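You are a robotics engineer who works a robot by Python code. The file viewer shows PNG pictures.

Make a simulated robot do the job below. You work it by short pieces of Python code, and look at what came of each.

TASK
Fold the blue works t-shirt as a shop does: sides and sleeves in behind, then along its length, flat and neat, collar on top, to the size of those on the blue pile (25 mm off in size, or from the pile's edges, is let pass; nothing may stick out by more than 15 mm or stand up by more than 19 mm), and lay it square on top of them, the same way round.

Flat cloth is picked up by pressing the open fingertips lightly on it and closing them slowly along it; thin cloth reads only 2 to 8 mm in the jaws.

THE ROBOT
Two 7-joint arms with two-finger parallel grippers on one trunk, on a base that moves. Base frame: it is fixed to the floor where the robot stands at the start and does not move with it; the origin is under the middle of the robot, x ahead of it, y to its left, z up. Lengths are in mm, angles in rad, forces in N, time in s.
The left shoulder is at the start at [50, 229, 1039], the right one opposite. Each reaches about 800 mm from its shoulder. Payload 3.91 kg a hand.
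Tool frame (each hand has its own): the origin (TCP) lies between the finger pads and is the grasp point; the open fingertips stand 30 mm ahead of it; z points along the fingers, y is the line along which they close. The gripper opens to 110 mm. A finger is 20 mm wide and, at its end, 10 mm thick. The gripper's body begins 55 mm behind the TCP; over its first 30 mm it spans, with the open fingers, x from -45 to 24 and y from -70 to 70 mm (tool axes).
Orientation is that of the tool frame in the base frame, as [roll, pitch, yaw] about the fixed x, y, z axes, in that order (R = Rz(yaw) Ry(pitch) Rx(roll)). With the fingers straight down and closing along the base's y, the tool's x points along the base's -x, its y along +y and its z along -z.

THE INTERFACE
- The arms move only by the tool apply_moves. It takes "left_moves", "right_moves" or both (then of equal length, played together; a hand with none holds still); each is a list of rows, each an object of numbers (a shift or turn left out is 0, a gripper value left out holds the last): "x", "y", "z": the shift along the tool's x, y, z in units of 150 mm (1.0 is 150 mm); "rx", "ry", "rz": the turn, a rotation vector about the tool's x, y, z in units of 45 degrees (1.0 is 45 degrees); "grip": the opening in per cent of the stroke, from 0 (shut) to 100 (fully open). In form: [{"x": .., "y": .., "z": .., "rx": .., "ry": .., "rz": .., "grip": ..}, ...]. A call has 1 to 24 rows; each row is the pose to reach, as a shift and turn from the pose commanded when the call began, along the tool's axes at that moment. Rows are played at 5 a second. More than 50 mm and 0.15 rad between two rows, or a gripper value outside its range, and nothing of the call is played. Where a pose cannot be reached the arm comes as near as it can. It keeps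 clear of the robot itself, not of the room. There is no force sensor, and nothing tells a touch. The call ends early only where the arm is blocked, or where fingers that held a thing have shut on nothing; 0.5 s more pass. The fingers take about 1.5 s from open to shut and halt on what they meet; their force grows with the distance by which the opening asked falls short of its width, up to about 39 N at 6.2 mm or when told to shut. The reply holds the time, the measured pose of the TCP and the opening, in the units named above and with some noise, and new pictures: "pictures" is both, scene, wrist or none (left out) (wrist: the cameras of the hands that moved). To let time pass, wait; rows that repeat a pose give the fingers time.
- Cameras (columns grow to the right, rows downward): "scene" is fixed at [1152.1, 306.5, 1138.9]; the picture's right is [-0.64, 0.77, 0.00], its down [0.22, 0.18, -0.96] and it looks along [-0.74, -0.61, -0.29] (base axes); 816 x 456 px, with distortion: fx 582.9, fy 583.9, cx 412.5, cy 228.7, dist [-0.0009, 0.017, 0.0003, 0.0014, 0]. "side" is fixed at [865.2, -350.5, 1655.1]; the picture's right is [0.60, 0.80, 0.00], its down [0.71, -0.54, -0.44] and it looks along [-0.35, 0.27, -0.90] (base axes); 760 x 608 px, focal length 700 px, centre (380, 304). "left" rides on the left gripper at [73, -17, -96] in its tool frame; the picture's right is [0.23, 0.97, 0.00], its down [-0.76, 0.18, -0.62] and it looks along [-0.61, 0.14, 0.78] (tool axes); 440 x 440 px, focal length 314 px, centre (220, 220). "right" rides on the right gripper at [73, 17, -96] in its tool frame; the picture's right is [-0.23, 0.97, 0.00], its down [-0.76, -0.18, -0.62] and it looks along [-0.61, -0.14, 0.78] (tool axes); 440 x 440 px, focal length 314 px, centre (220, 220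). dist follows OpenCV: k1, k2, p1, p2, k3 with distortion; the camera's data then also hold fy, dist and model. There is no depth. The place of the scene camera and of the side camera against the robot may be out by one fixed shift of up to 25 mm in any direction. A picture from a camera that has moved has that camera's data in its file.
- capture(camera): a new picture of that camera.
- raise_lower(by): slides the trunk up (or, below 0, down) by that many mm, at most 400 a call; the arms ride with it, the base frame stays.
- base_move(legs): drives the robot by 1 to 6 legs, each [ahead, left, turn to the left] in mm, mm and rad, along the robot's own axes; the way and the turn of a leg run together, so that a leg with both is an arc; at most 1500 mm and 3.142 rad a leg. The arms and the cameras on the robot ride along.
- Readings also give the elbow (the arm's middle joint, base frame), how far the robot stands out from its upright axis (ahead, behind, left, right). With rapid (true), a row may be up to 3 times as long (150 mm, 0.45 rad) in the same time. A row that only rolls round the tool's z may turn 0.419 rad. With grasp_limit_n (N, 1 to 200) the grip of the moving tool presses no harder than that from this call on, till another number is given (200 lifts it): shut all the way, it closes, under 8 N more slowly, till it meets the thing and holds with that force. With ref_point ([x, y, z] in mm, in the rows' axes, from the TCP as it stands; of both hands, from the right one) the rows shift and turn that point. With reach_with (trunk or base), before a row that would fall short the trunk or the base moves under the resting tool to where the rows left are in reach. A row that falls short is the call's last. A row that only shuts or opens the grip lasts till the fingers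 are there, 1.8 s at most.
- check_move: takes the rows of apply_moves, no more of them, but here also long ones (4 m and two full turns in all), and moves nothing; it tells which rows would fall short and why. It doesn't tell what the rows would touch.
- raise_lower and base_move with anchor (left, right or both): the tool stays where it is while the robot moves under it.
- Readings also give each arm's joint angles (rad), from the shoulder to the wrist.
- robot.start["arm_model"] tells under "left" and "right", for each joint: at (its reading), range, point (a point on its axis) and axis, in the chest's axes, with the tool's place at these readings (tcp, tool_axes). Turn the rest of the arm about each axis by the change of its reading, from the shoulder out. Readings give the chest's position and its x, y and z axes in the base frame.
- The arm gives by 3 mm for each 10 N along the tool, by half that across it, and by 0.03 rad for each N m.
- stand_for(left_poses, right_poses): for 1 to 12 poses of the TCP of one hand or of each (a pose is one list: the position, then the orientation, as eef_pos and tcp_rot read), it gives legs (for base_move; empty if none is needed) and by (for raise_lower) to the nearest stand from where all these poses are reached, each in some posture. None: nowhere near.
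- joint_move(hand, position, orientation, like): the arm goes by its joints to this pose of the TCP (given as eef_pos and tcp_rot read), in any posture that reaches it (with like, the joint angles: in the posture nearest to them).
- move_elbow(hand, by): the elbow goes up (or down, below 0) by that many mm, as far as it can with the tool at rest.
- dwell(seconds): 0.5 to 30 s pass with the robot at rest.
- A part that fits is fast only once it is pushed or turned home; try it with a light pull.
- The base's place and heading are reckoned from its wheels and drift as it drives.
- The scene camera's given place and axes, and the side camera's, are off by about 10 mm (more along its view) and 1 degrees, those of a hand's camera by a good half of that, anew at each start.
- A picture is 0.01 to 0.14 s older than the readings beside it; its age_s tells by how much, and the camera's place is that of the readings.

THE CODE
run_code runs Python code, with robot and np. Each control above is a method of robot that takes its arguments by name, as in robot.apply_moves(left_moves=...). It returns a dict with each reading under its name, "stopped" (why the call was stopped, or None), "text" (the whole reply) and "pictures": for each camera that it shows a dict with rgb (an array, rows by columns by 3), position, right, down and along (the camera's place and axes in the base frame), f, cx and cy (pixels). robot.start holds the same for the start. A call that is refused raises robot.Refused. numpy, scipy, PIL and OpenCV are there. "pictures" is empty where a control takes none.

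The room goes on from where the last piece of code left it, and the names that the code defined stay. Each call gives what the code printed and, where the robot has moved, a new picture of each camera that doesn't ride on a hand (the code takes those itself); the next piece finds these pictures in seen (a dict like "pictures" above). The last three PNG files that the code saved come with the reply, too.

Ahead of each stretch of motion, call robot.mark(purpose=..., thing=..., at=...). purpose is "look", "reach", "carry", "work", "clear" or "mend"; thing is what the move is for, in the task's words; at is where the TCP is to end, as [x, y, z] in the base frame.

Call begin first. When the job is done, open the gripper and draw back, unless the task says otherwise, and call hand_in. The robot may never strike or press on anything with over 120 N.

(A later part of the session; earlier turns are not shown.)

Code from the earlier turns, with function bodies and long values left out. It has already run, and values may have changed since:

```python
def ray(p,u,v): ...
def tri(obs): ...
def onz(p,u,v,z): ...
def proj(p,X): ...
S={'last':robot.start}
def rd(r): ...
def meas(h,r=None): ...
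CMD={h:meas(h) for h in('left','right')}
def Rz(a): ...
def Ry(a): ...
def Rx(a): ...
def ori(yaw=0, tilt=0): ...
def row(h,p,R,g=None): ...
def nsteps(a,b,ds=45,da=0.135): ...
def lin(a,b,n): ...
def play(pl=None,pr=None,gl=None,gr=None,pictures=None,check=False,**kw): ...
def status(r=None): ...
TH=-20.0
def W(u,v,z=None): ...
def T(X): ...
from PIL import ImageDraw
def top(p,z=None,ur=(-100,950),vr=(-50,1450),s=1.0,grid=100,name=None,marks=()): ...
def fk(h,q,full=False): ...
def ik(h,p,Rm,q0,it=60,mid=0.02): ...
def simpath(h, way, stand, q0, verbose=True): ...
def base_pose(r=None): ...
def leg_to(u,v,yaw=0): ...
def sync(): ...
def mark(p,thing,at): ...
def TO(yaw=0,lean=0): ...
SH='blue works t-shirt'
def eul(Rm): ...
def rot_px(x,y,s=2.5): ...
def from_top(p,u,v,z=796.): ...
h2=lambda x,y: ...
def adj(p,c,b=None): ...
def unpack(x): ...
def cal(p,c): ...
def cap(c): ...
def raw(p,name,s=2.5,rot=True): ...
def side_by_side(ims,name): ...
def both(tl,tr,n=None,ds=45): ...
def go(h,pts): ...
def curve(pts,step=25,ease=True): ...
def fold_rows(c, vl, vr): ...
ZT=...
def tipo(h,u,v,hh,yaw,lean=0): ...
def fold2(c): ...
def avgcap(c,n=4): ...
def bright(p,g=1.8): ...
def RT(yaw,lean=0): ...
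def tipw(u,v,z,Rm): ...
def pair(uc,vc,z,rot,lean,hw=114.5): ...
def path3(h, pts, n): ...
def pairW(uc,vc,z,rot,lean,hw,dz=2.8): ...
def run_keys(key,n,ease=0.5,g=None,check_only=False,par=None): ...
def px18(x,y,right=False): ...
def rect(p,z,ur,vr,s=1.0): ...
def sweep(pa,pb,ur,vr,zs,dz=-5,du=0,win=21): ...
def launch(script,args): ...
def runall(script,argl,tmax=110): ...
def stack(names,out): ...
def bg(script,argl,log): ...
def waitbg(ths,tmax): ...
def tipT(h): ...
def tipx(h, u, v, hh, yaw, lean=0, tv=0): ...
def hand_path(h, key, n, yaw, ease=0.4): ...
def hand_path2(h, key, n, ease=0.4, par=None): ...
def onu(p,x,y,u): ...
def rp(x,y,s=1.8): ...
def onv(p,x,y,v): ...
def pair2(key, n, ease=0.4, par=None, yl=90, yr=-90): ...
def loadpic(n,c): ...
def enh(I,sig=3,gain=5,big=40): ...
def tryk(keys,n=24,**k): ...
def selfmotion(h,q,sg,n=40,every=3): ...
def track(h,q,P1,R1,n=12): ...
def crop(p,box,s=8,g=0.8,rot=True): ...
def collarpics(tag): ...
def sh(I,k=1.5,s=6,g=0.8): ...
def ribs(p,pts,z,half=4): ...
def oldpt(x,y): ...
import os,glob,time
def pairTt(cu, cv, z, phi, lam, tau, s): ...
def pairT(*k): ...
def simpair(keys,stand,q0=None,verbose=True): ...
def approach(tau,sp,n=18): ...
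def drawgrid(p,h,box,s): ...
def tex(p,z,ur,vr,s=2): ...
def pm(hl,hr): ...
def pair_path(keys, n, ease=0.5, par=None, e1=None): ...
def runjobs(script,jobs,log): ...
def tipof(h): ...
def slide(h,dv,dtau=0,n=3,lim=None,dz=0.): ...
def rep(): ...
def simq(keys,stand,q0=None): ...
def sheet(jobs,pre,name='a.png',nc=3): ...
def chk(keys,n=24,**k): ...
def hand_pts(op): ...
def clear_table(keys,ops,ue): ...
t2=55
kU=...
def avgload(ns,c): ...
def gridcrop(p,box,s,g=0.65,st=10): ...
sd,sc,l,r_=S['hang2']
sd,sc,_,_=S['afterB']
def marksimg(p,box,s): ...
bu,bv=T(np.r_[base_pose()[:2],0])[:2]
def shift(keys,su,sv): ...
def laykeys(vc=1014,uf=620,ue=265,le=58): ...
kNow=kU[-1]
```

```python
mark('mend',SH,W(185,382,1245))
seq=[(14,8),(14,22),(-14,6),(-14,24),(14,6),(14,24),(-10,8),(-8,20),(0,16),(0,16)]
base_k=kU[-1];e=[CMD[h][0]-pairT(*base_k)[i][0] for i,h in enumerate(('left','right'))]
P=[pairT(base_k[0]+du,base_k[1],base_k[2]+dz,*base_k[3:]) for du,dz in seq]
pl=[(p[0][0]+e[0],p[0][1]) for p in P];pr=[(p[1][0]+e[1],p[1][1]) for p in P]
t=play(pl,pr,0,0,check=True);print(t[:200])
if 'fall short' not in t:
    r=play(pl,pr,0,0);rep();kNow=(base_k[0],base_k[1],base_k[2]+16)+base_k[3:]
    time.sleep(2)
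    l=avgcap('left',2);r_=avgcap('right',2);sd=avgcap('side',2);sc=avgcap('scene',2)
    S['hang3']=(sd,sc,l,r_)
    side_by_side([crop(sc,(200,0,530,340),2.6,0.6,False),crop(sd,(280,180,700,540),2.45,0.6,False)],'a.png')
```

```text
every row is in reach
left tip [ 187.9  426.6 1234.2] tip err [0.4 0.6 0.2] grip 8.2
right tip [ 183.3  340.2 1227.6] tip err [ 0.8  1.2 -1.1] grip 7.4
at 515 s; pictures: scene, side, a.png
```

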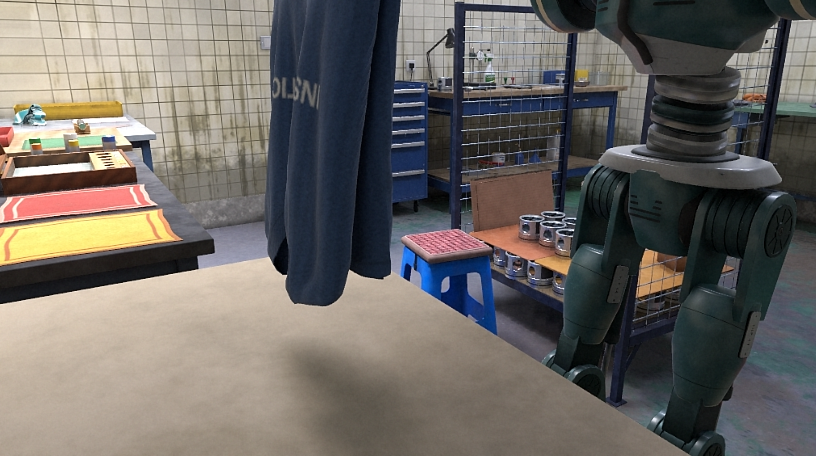

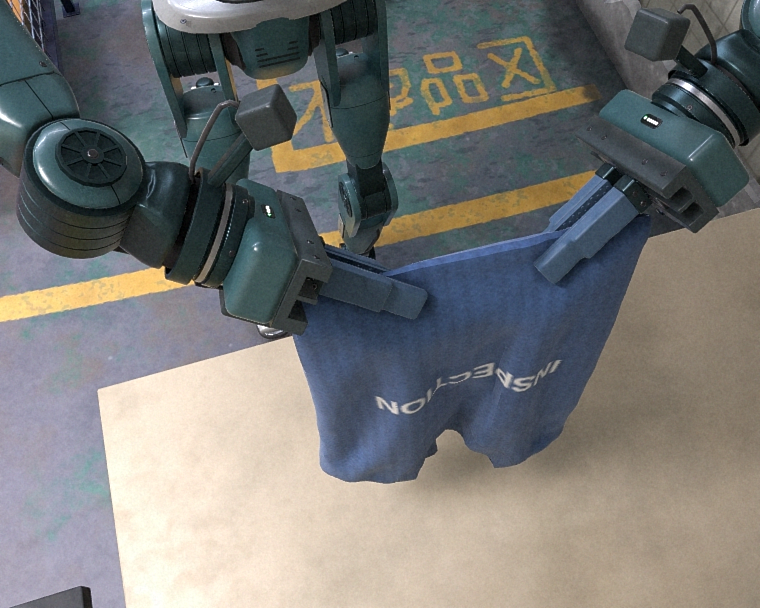

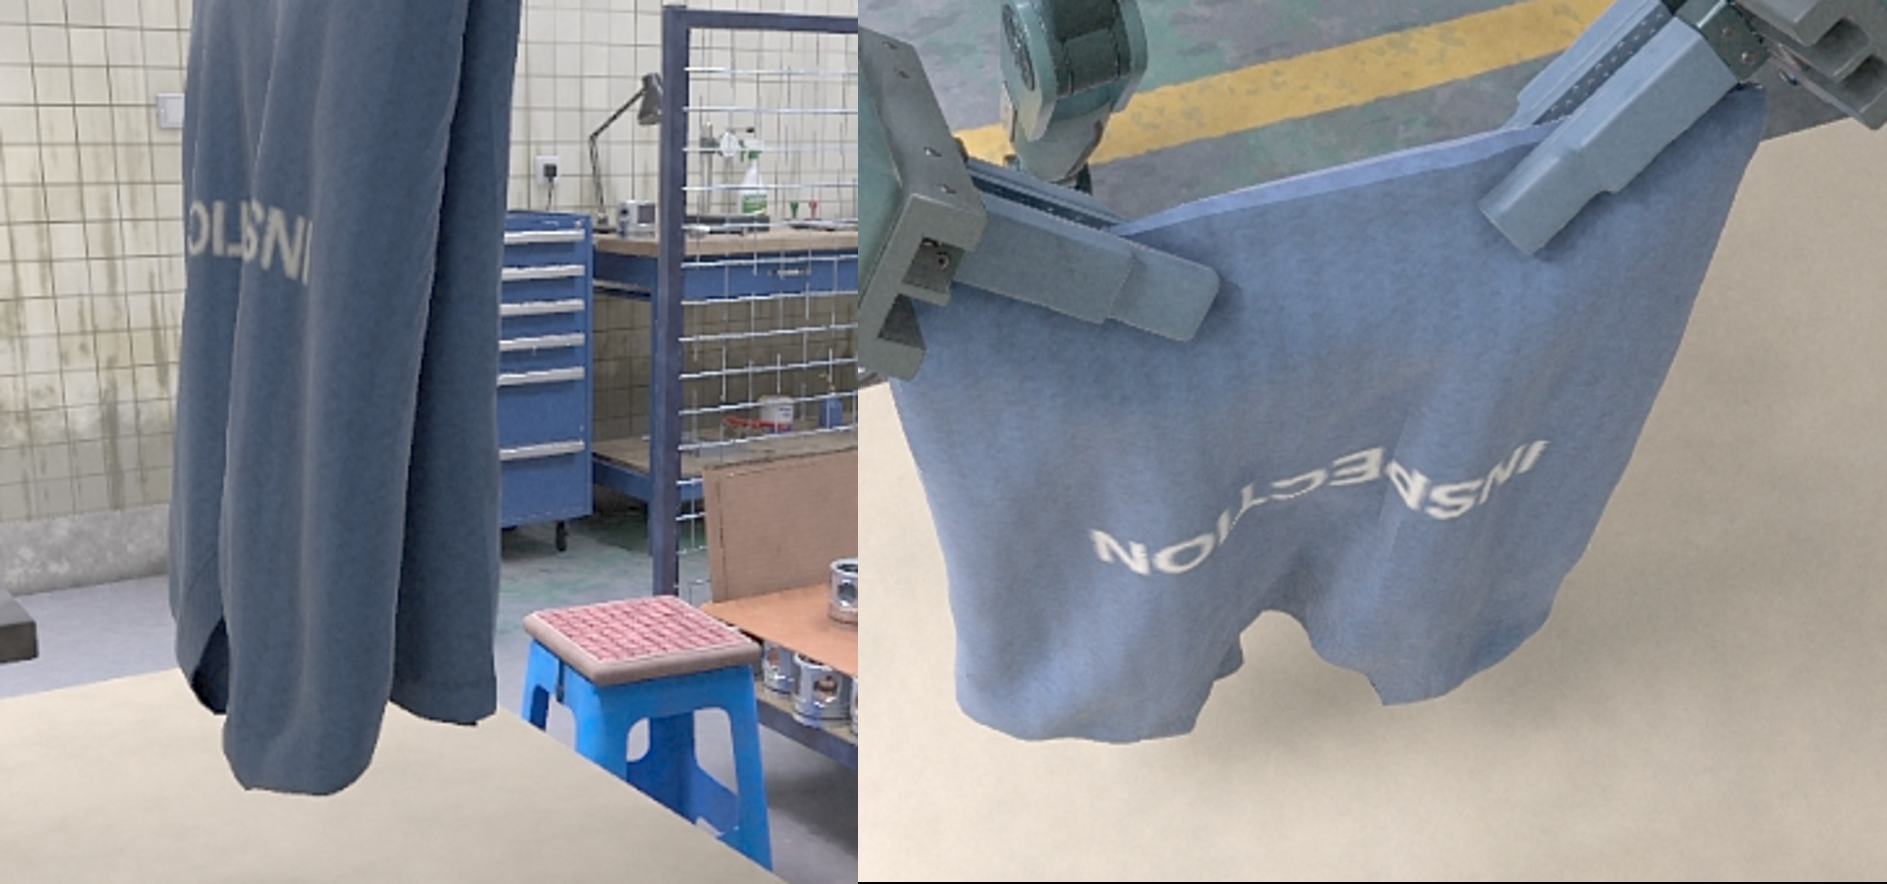

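```python
mark('carry',SH,W(250,1014,900))
leg=leg_to(-156,965,0);print(leg)
r=rd(robot.base_move(legs=[leg]));print(r['stopped']);sync();status();rep();print(T(np.r_[base_pose()[:2],0]),np.degrees(base_pose()[2])-TH)
time.sleep(1.5)
l=avgcap('left',3);r_=avgcap('right',3);S['atpile']=(l,r_)
side_by_side([raw(l,None,1.8),raw(r_,None,1.8)],'b.png')
side_by_side([top(r_,855,(150,560),(900,1250),2.2,50),top(l,855,(150,560),(780,1130),2.2,50)],'a.png')
```

```text
[317.71992154343513, 626.7318687733542, 0.003934149601134085]
stopped in leg 1: the robot was blocked (the scanner: something stands in the base's way); the commanded pose is now the measured one
left [1211.5  358.8 1247.9] err [0. 0. 0.] ang 0.0 grip 7.8 q [2.108, 0.368, -2.573, 1.018, -2.698, -0.904, 0.948] elb [963.1, 680.8, 1410.0]
right [1160.9  234.3 1241.7] err [0. 0. 0.] ang 0.0 grip 7.4 q [2.105, 0.183, -2.574, 1.031, -2.578, -0.773, 0.96] elb [764.0, 109.0, 1415.9]
t 525.5 base [558.5, 478.2, -0.361] chest [557.3, 478.7, 1274.5]
left tip [ 489.4 1022.7 1233.3] tip err [0. 0. 0.] grip 7.8
right tip [ 484.5  937.5 1227. ] tip err [0. 0. 0.] grip 7.4
[-174.2  936.1    0. ] -0.6837764042227192
at 526 s; pictures: scene, side, b.png, a.png
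```

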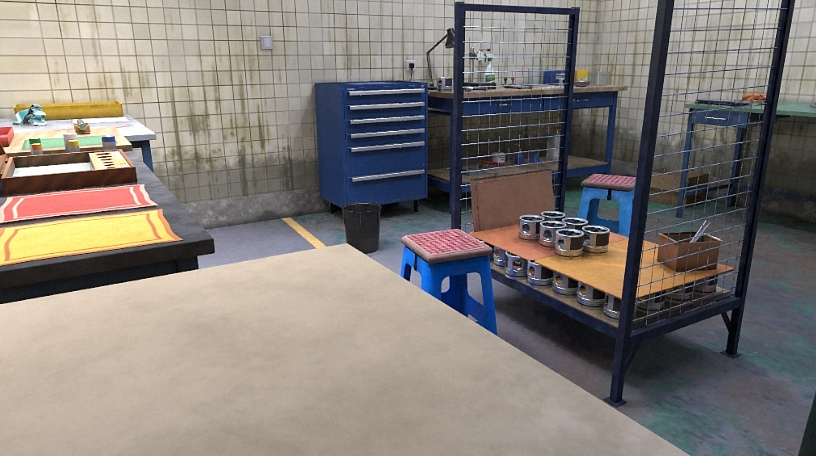

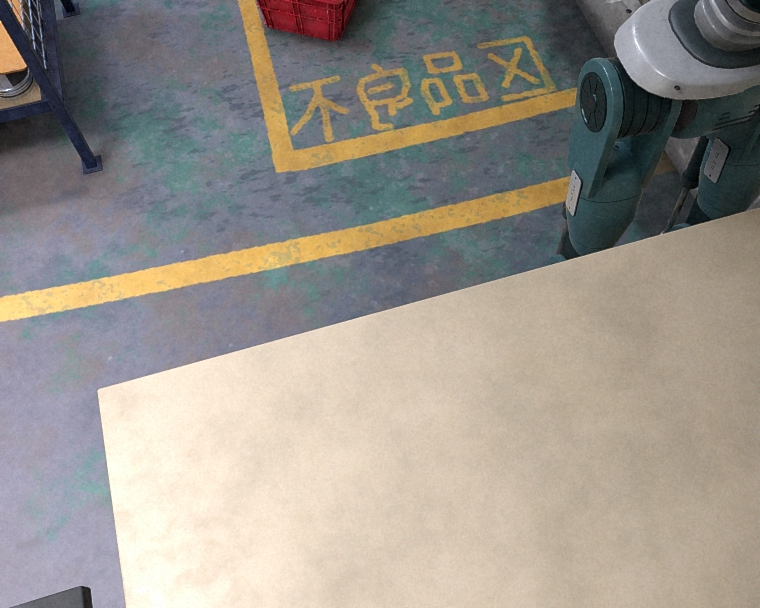

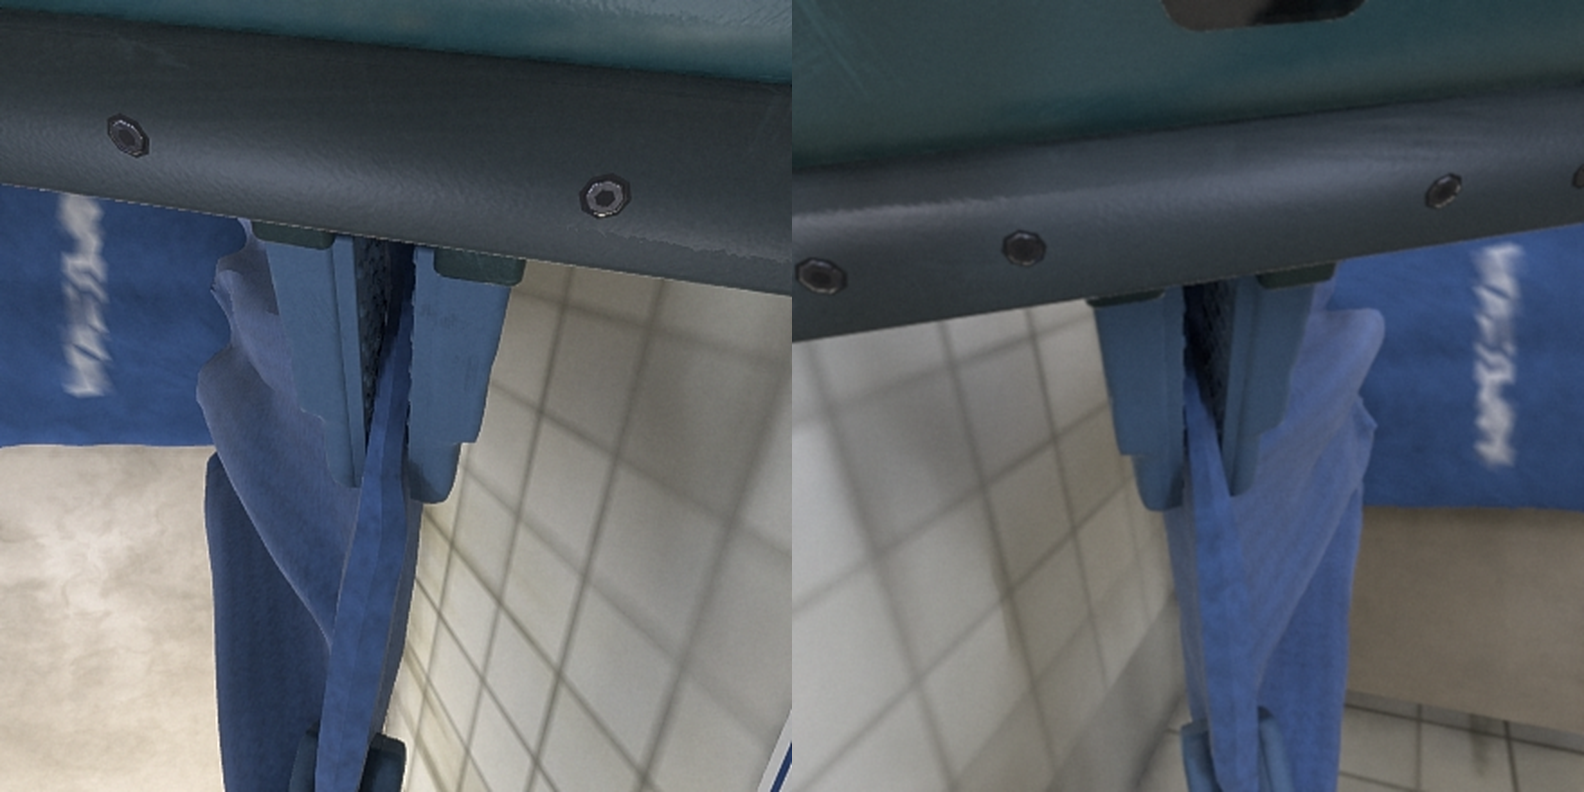

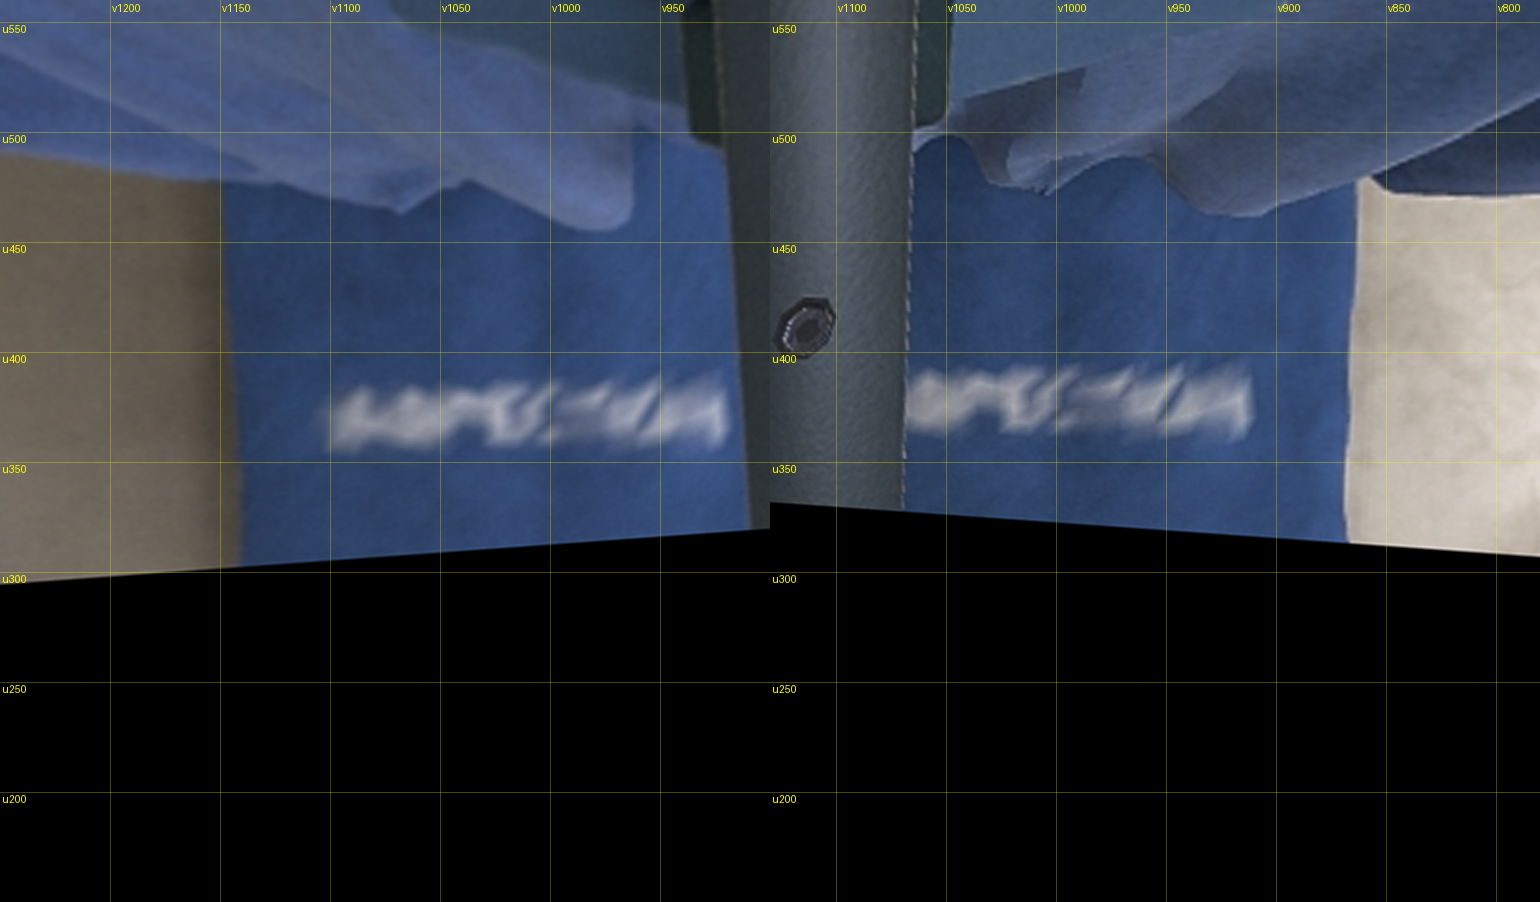

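```python
bu,bv=T(np.r_[base_pose()[:2],0])[:2]
kNow=(487,980,1230,-0.7,32,t2,86)
print([np.round(Rz(-TH)@(CMD[h][0]-pairT(*kNow)[i][0]),1) for i,h in enumerate(('left','right'))])
def laykeys(uf,v0=1011,v1=1005,le=58,ue=260):
    kf=[kNow,(545,1000,1226,0,54,t2,87),(uf-5,v0,1195,0,78,t2,87),(uf,v0,1152,0,82,t2,87)]
    kd=[kf[-1],(uf-42,v0,1140,0,77,t2,87),(490,v0-1,1088,0,71,t2,87),(395,(v0+v1)/2,995,0,64,t2,87),(315,v1+1,916,0,le,t2,87),(ue+17,v1,885,0,le,t2,87),(ue,v1,876,0,le,t2,87)]
    return kf,kd
for uf in(590,598,606,614):
    kf,kd=laykeys(uf);print(uf,chk(kf+kd[1:]+[(215,1005,878,0,58,t2,87)])[:330])
```

```text
[array([ 1.6, -0.5,  0.3]), array([-1.7,  0.4, -0.6])]
590 every row is in reach
598 right hand would fall short: row 7 (row 7: the arm is stretched; short by 7.0 mm and 0.0 rad; another posture of the arm reaches the last pose; with reach_with the robot looks for a place from which the rows are in reach)
606 left hand would fall short: row 7 (row 7: the arm is stretched; short by 26.0 mm and 0.035 rad; another posture of the arm reaches the last pose; with reach_with the robot looks for a place from which the rows are in reach)
right hand would fall short: row 6, 7 (row 6: the arm is stretched; short by 9.0 mm and 0.017 rad; another
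614 left hand would fall short: row 6, 7 (row 6: the arm is stretched; short by 21.0 mm and 0.07 rad; another posture of the arm reaches the last pose; with reach_with the robot looks for a place from which the rows are in reach)
right hand would fall short: row 5, 6, 7 (row 5: the arm is stretched; short by 5.0 mm and 0.017 rad; an
at 526 s; pictures: scene, side
```

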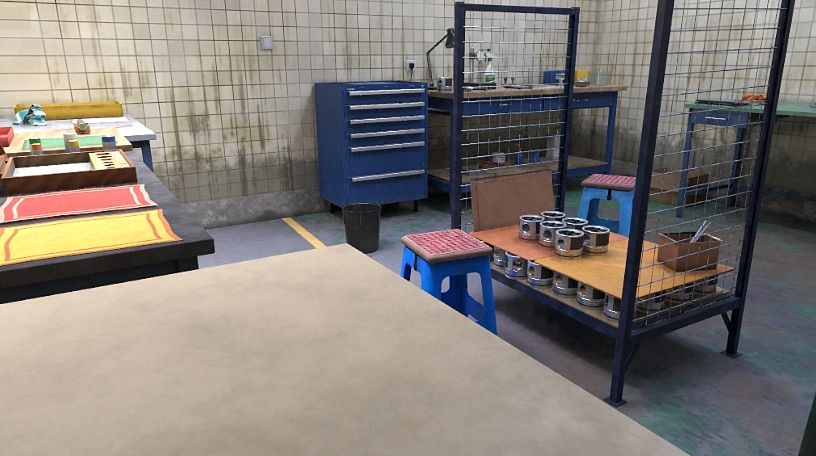

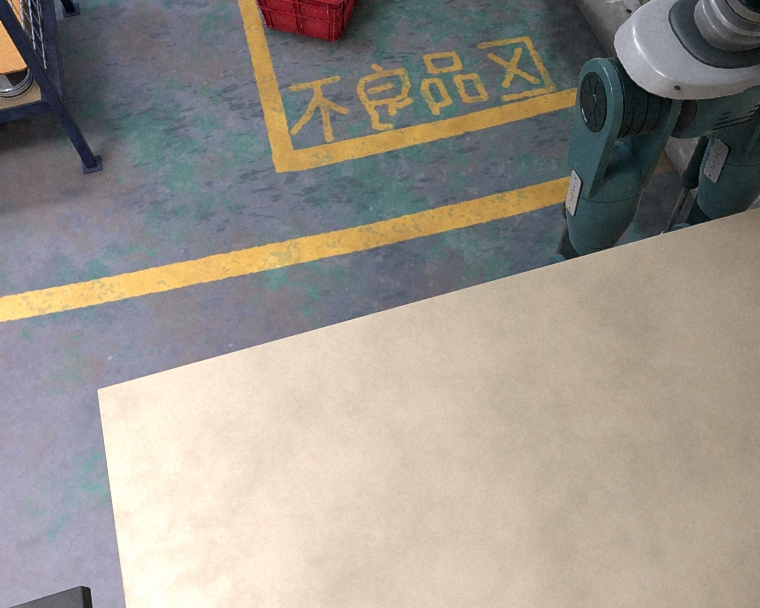

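```python
v0,v1=1011,1005
kf=[kNow,(540,1000,1227,0,53,t2,87),(582,v0,1195,0,77,t2,87),(586,v0,1136,0,82,t2,87)]
kd=[kf[-1],(545,v0,1123,0,78,t2,87),(480,v0-1,1072,0,71,t2,87),(390,1008,985,0,64,t2,87),(320,v1+1,917,0,60,t2,87),(296,v1,898,0,60,t2,87)]
t=chk(kf+kd[1:],e1=[(2,0,0),(-2,0,0)]);print(t)
if 'fall short' not in t:
    pl,pr=pair_path(kf,14,0.9,e1=[(2,0,0),(-2,0,0)]);t=play(pl,pr,0,0,check=True);print(t[:300])
    if 'fall short' not in t:
        r=play(pl,pr,0,0);status();rep()
        l=avgcap('left',2);r_=avgcap('right',2);side_by_side([raw(l,None,1.5),raw(r_,None,1.5)],'a.png')
        pl,pr=pair_path(kd,22,0.35);t=play(pl,pr,0,0,check=True);print(t[:300])
        if 'fall short' not in t and not r['stopped']:
            r=play(pl,pr,0,0);status();rep()
            l=avgcap('left',3);r_=avgcap('right',3);S['lay1']=(l,r_);side_by_side([raw(l,None,2),raw(r_,None,2)],'b.png')
```

```text
every row is in reach
every row is in reach
left [1307.1  357.6 1141.7] err [-0.5 -0.1  0.3] ang 0.003 grip 7.8 q [1.484, 0.328, -2.061, 0.473, -2.553, -0.871, -0.211] elb [990.9, 651.0, 1239.0]
right [1257.2  231.5 1135.9] err [-0.1  0.4 -0.2] ang 0.003 grip 7.4 q [1.452, 0.051, -2.005, 0.428, -2.524, -0.646, -0.264] elb [813.1, 142.1, 1229.1]
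t 528.9 base [558.5, 478.2, -0.361] chest [557.2, 478.8, 1274.5]
left tip [ 587.6 1054.2 1139.3] tip err [-0.4 -0.3  0.3] grip 7.8
right tip [ 583.7  967.9 1133.5] tip err [-0.3  0.4 -0.2] grip 7.4
every row is in reach
left [1035.2  450.9  910.3] err [0.2 0.4 0.7] ang 0.003 grip 7.8 q [0.984, 0.939, -1.838, 1.642, -2.299, -0.394, -0.942] elb [918.8, 844.0, 1160.2]
right [985.5 324.  905.1] err [0.8 0.  0.8] ang 0.003 grip 7.4 q [0.604, 0.606, -1.325, 1.618, -2.477, 0.002, -1.028] elb [614.2, 43.0, 1058.0]
t 535.0 base [558.5, 478.2, -0.361] chest [557.2, 478.7, 1274.2]
left tip [ 298.  1048.8  901.7] tip err [-0.   0.3  0.7] grip 7.8
right tip [294.7 961.8 896.6] tip err [0.7 0.3 0.9] grip 7.4
at 536 s; pictures: scene, side, a.png, b.png
```

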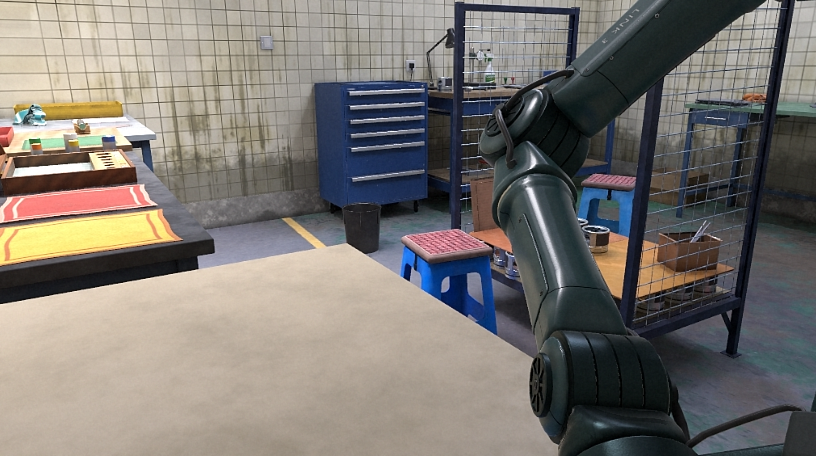

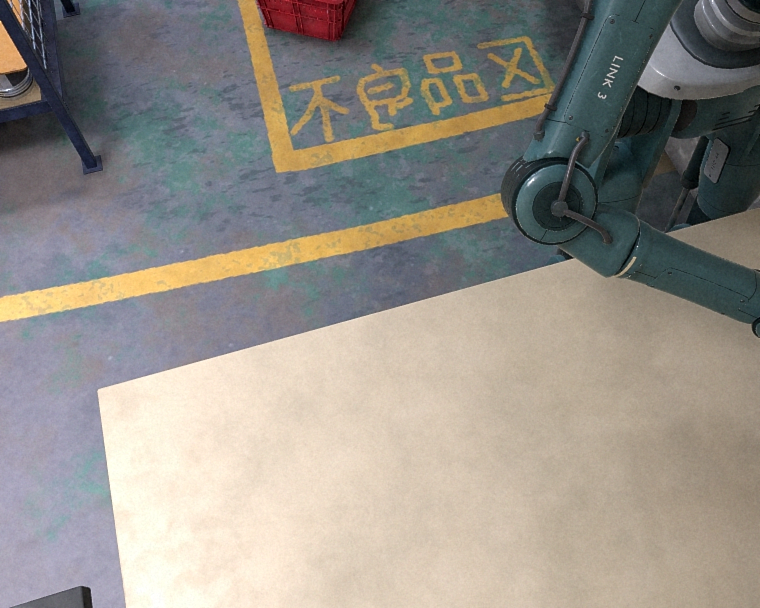

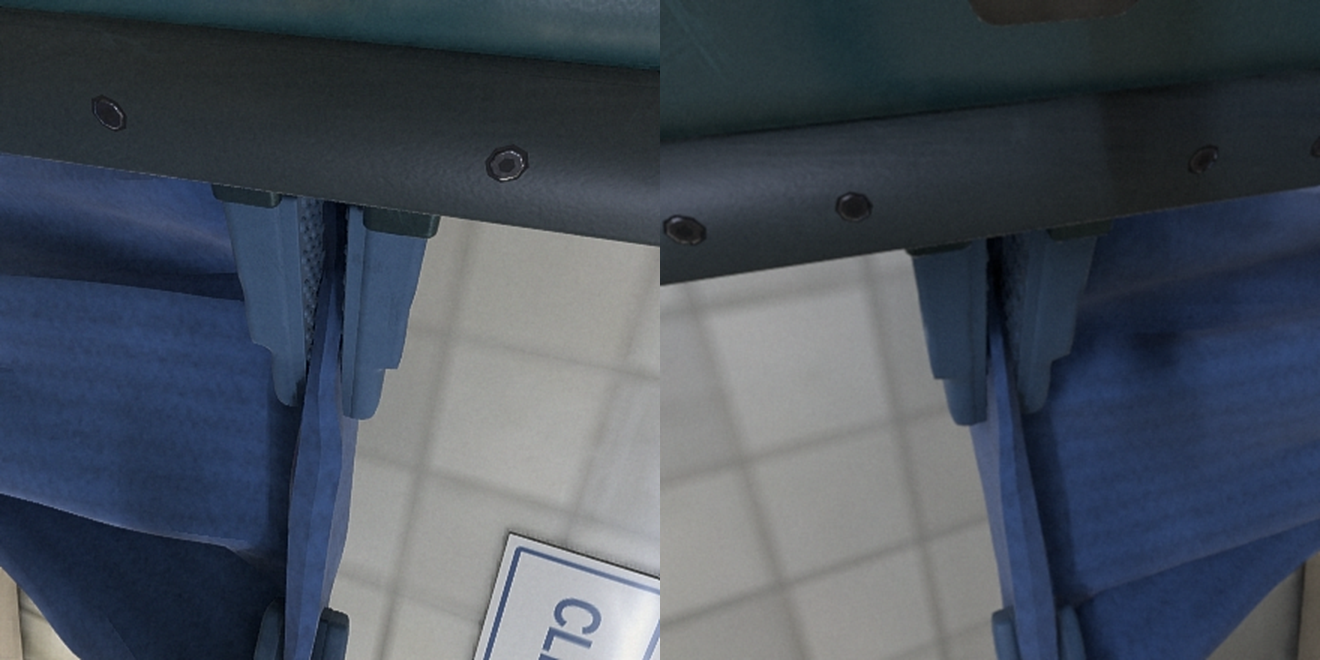

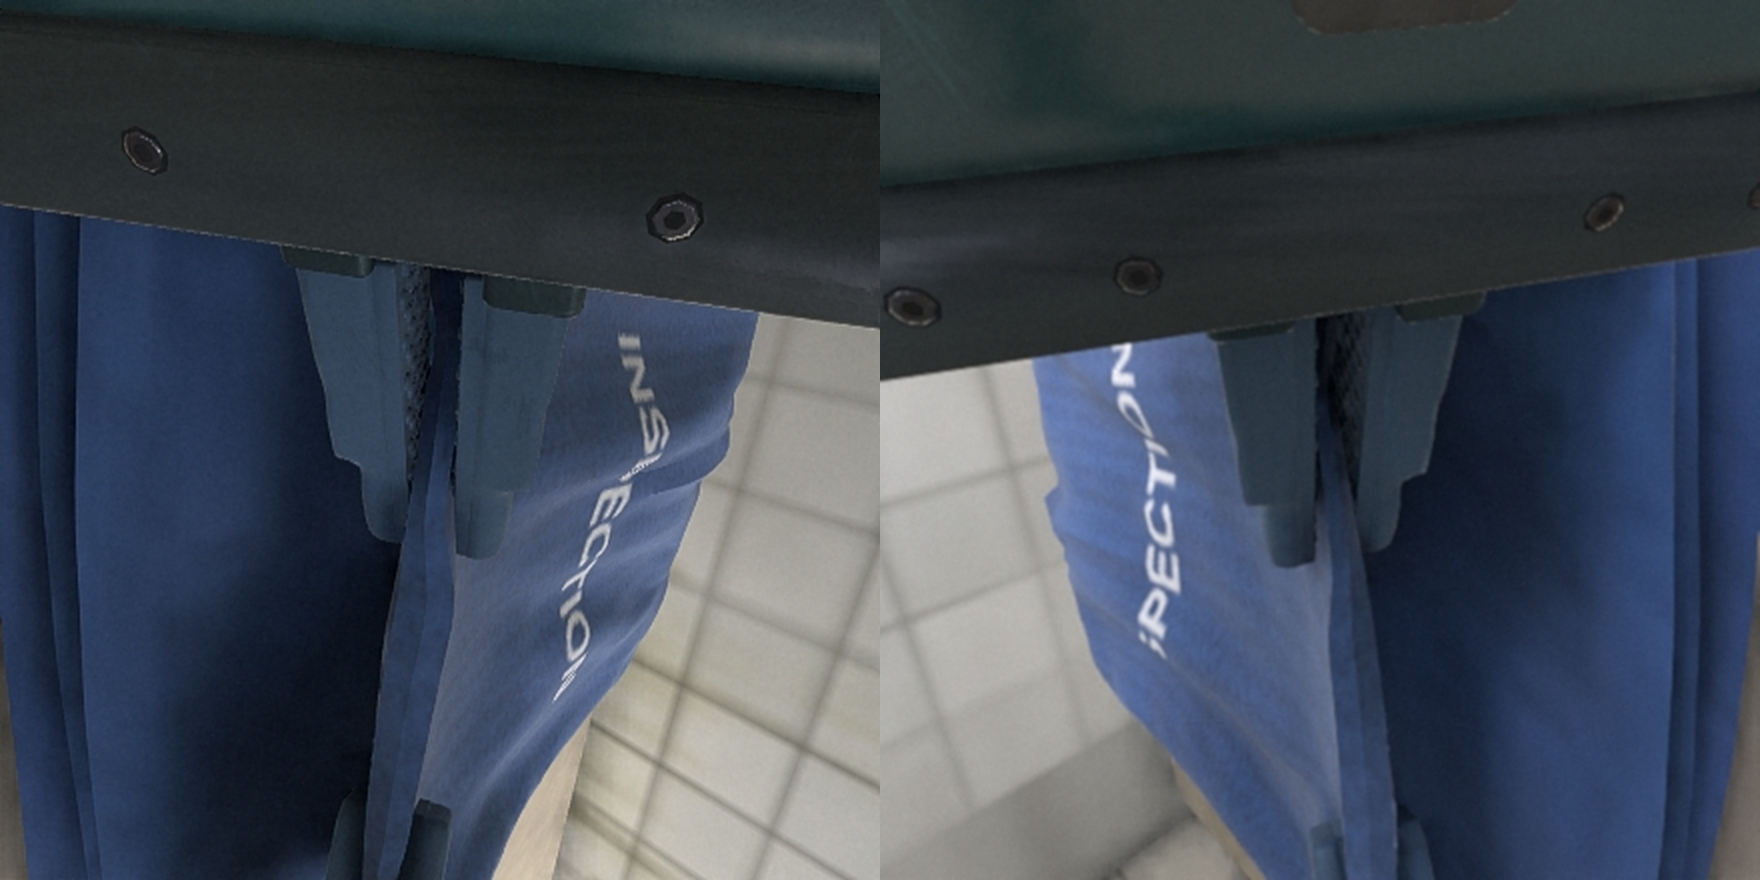

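```python
l,r_=S['lay1']
print('elbow',T(np.array(S['last']['left_elbow'])))
selfmotion('left',np.array(S['last']['left_joint angles']),-1,24,3)
side_by_side([top(l,855+3,(190,320),(900,1110),4,10),top(r_,855-2.3,(190,320),(900,1110),4,10)],'a.png')
for nm,p,pts in(('l',l,[(440-82/2,440-240/2),(440-76/2,440-450/2),(440-100/2,440-860/2)]),('r',r_,[(440-(1675-880)/2,440-280/2),(440-(1668-880)/2,440-600/2),(440-(1662-880)/2,440-860/2)])):
    print(nm,'cam',T(p['position']),[np.round(T(onz(p,x-.5,y-.5,853+(3 if nm=='l' else -2.3))),1).tolist() for x,y in pts])
```

```text
elbow [  39.3 1403.1 1160.2]
   [ 0.9  0.9 -1.8  1.6 -2.4 -0.4 -0.9] [ 207.  469. -120.]
   [ 0.8  0.9 -1.6  1.6 -2.6 -0.3 -0.7] [ 192.  470. -135.]
   [ 0.7  0.9 -1.5  1.6 -2.8 -0.3 -0.5] [ 179.  470. -148.]
   [ 0.6  0.9 -1.3  1.6 -3.1 -0.3 -0.3] [ 168.  468. -160.]
   [ 0.5  0.9 -1.2  1.6 -3.3 -0.3 -0.1] [ 156.  465. -172.]
   [ 0.4  0.9 -1.1  1.6 -3.6 -0.3  0.1] [ 145.  460. -185.]
   [ 0.3  0.9 -0.9  1.6 -3.8 -0.4  0.3] [ 132.  453. -199.]
   [ 0.2  0.8 -0.8  1.6 -4.1 -0.4  0.4] [ 116.  441. -217.]
l cam [ 194.1 1106.5  983.7] [[242.7, 1098.9, 856.0], [239.9, 1058.7, 856.0], [240.3, 949.7, 856.0]]
r cam [185.6 897.1 979.5] [[235.0, 911.7, 850.7], [233.3, 979.8, 850.7], [231.6, 1053.8, 850.7]]
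at 536 s; pictures: a.png
```

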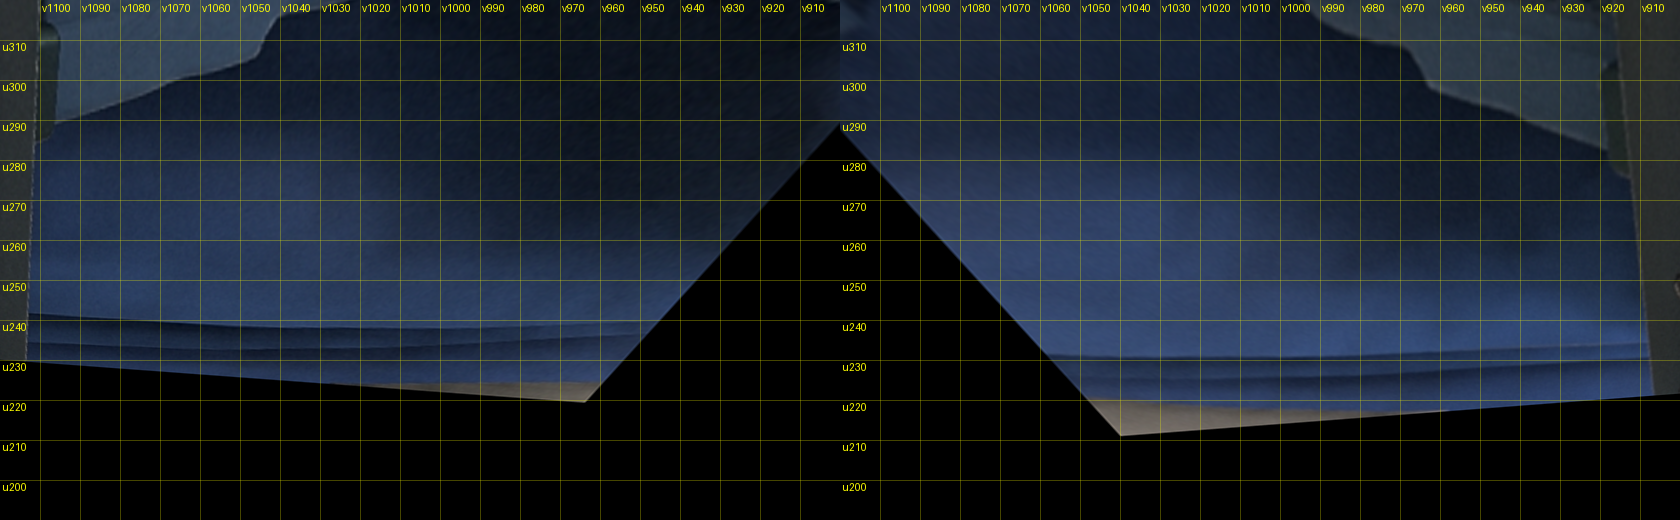

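```python
selfmotion('left',np.array(S['last']['left_joint angles']),1,22,3)
print(S['last']['text'][-300:])
# wall position from the right hand camera: foot of the tiled side wall at the table's end
l,r_=S['atpile'];top(r_,ZT-2.3,(250,600),(1250,1560),2.5,50,'a.png')
```

```text
[ 1.   0.9 -1.9  1.6 -2.2 -0.4 -1. ] [ 218.  466. -109.]
   [ 1.2  0.9 -2.1  1.6 -2.  -0.5 -1.1] [239. 459. -90.]
   [ 1.3  0.8 -2.3  1.6 -1.9 -0.6 -1.2] [262. 445. -69.]
   [ 1.4  0.7 -2.6  1.6 -1.7 -0.8 -1.2] [289. 422. -47.]
   [ 1.5  0.6 -2.8  1.6 -1.5 -0.9 -1.2] [316. 388. -27.]
   [ 1.6  0.4 -3.   1.6 -1.4 -1.1 -1.2] [339. 343. -14.]
   [ 1.6  0.2 -3.2  1.6 -1.2 -1.3 -1.2] [354. 291.  -9.]
   [ 1.6  0.  -3.3  1.6 -1.1 -1.5 -1.1] [360. 238. -15.]
ow a turn about the tool's z of: [6.283, -2.269]
trunk travel left (down, up): [-495.0, 8.0]
robot x, y, heading: [558.5, 478.2, -0.361]
stands out: [490.0, 300.0, 540.0, 460.0]
chest position: [557.2, 478.7, 1274.2]
chest axes: [[0.9376, -0.3478, -0.0001], [0.3478, 0.9376, 0.0], [0.0001, 0.0, 1.0]]
at 536 s; pictures: a.png
```

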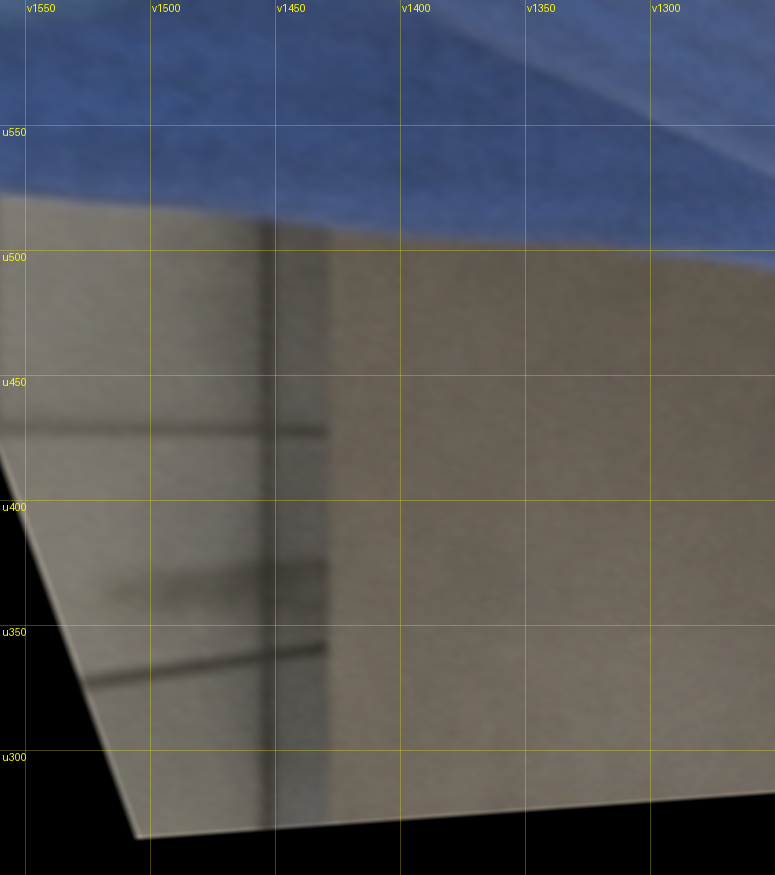

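```python
r=rd(robot.move_elbow(hand='left',by=55));print(r['stopped'],r['text'][:200]);rep();print('elbow',T(np.array(r['left_elbow'])),r['left_joint angles'],r['stands out'])
sync_needed=np.linalg.norm(meas('left')[0]-CMD['left'][0]);print(sync_needed)
```

```text
None t: 539.4
left_eef_pos: [1035.3, 450.4, 909.8]
left_tcp_rot: [-1.89, -0.421, -2.815]
left_grip_width: 7.8
left_joint angles: [1.386, 0.763, -2.449, 1.639, -1.761, -0.688, -1.22]
left_elbow: [966.9, 790
left tip [ 298.2 1048.4  901.2] tip err [ 0.2 -0.1  0.2] grip 7.8
right tip [294.2 961.5 896.2] tip err [0.2 0.  0.5] grip 7.4
elbow [ 102.9 1369.  1215.8] [1.386, 0.763, -2.449, 1.639, -1.761, -0.688, -1.22] [490.0, 300.0, 510.0, 460.0]
0.35396363959225946
at 540 s; pictures: scene, side
```

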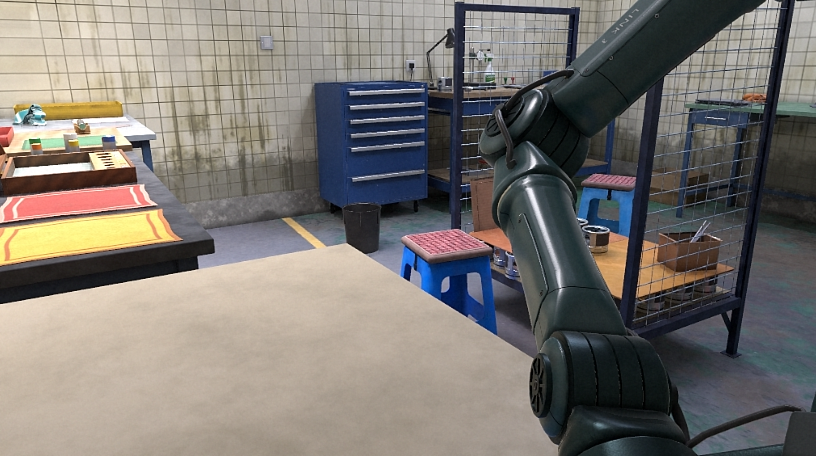

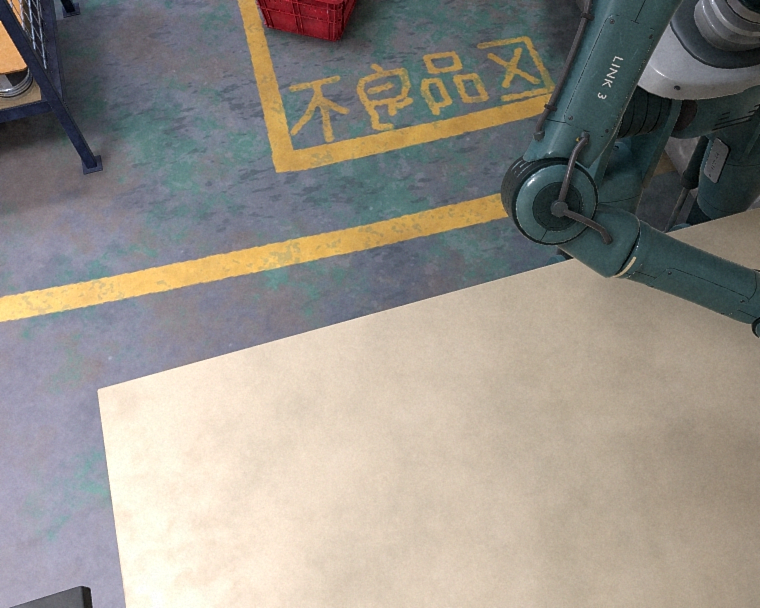

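```python
sync() if False else None
ke=[kd[-1],(278,v1,885,0,61,t2,86),(262,v1,877,0,62,t2,85)]
pl,pr=pair_path(ke,5,0.6);t=play(pl,pr,0,0,check=True);print(t[:300])
if 'fall short' not in t:
    r=play(pl,pr,0,0);rep();print('elbow',T(np.array(r['left_elbow'])),r['left_joint angles'],r['right_joint angles'],r['stands out'])
    l=avgcap('left',3);r_=avgcap('right',3);S['lay2']=(l,r_);side_by_side([crop(l,(0,100,440,440),2.1,0.7),crop(r_,(0,100,440,440),2.1,0.7)],'b.png')
```

```text
every row is in reach
left tip [ 263.7 1048.   880.5] tip err [-0.3  0.5  0.5] grip 7.8
right tip [260.3 962.3 875.2] tip err [ 0.3 -0.2  0.5] grip 7.4
elbow [  72.4 1386.4 1182. ] [1.187, 0.852, -2.276, 1.669, -1.84, -0.653, -1.34] [0.435, 0.597, -1.232, 1.642, -2.56, -0.021, -1.112] [450.0, 300.0, 530.0, 460.0]
at 544 s; pictures: scene, side, b.png
```

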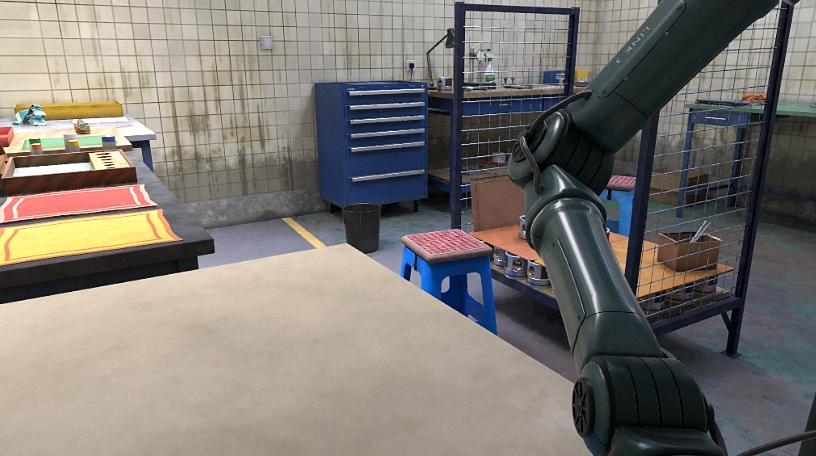

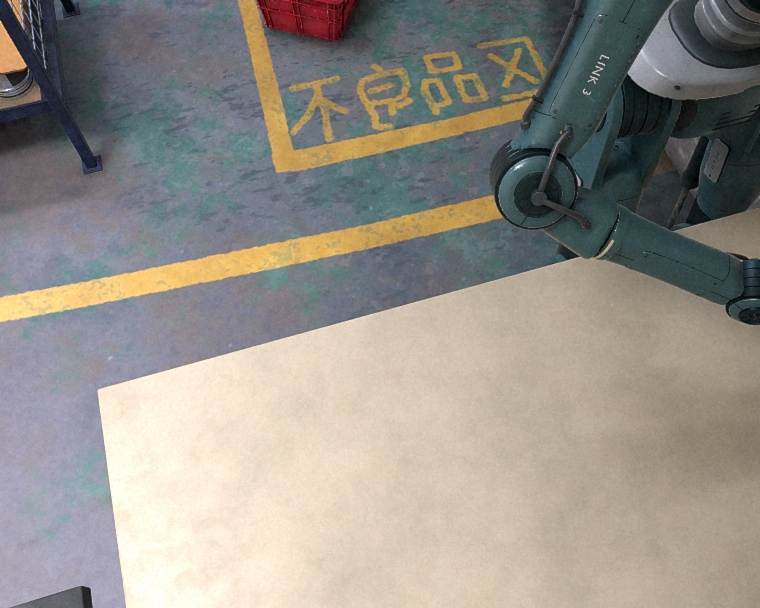

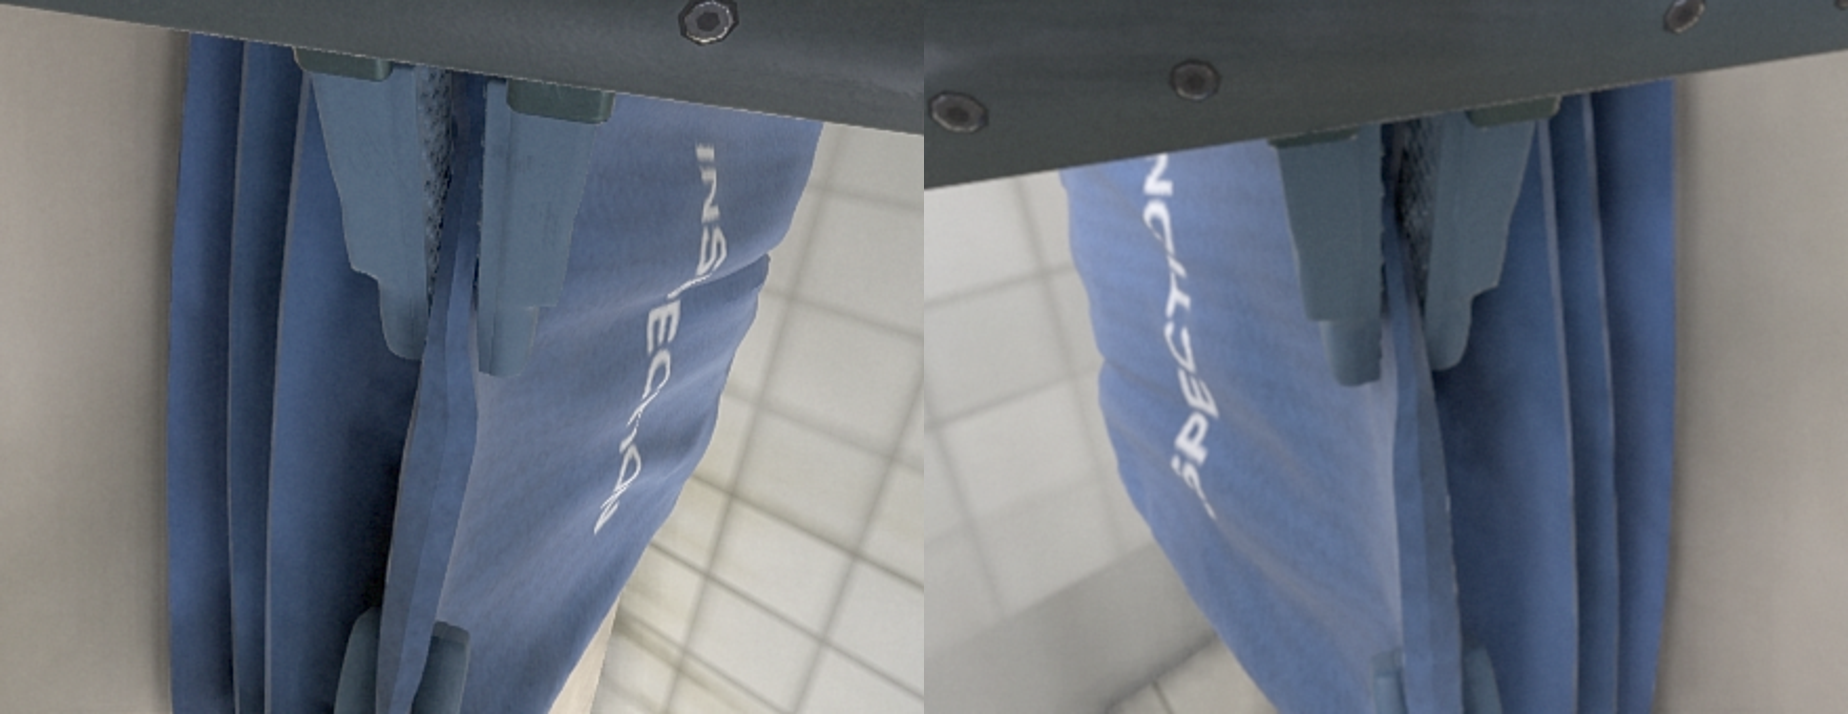

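```python
mark('clear',SH,W(200,1005,890))
ko=[ke[-1],(265,v1,882,0,67,t2,85)]
pl,pr=pair_path(ko,2,0.)
r=play(pl+[pl[-1]],pr+[pr[-1]],[13,21,21],[13,21,21]);rep();print('elbow',T(np.array(r['left_elbow'])))
l=avgcap('left',1);r_=avgcap('right',1);side_by_side([crop(l,(0,100,440,440),1.6,0.7),crop(r_,(0,100,440,440),1.6,0.7)],'a.png')
r=rd(robot.base_move(legs=[[-58,0,0]]));print(r['stopped']);sync();rep();print(T(np.r_[base_pose()[:2],0]),np.degrees(base_pose()[2])-TH)
l=avgcap('left',3);r_=avgcap('right',3);S['lay3']=(l,r_);side_by_side([crop(l,(0,100,440,440),2.1,0.7),crop(r_,(0,100,440,440),2.1,0.7)],'b.png')
```

```text
left tip [ 265.4 1047.3  885. ] tip err [-1.6 -0.2  0. ] grip 22.6
right tip [262.3 962.1 880.6] tip err [-0.7 -0.4  0.9] grip 23.4
elbow [  62.3 1390.1 1170. ]
None
left tip [ 206.8 1047.7  885.2] tip err [0. 0. 0.] grip 22.6
right tip [203.3 962.3 879.7] tip err [0. 0. 0.] grip 23.4
[-235.   936.6    0. ] -0.45459328617038963
at 548 s; pictures: scene, side, a.png, b.png
```

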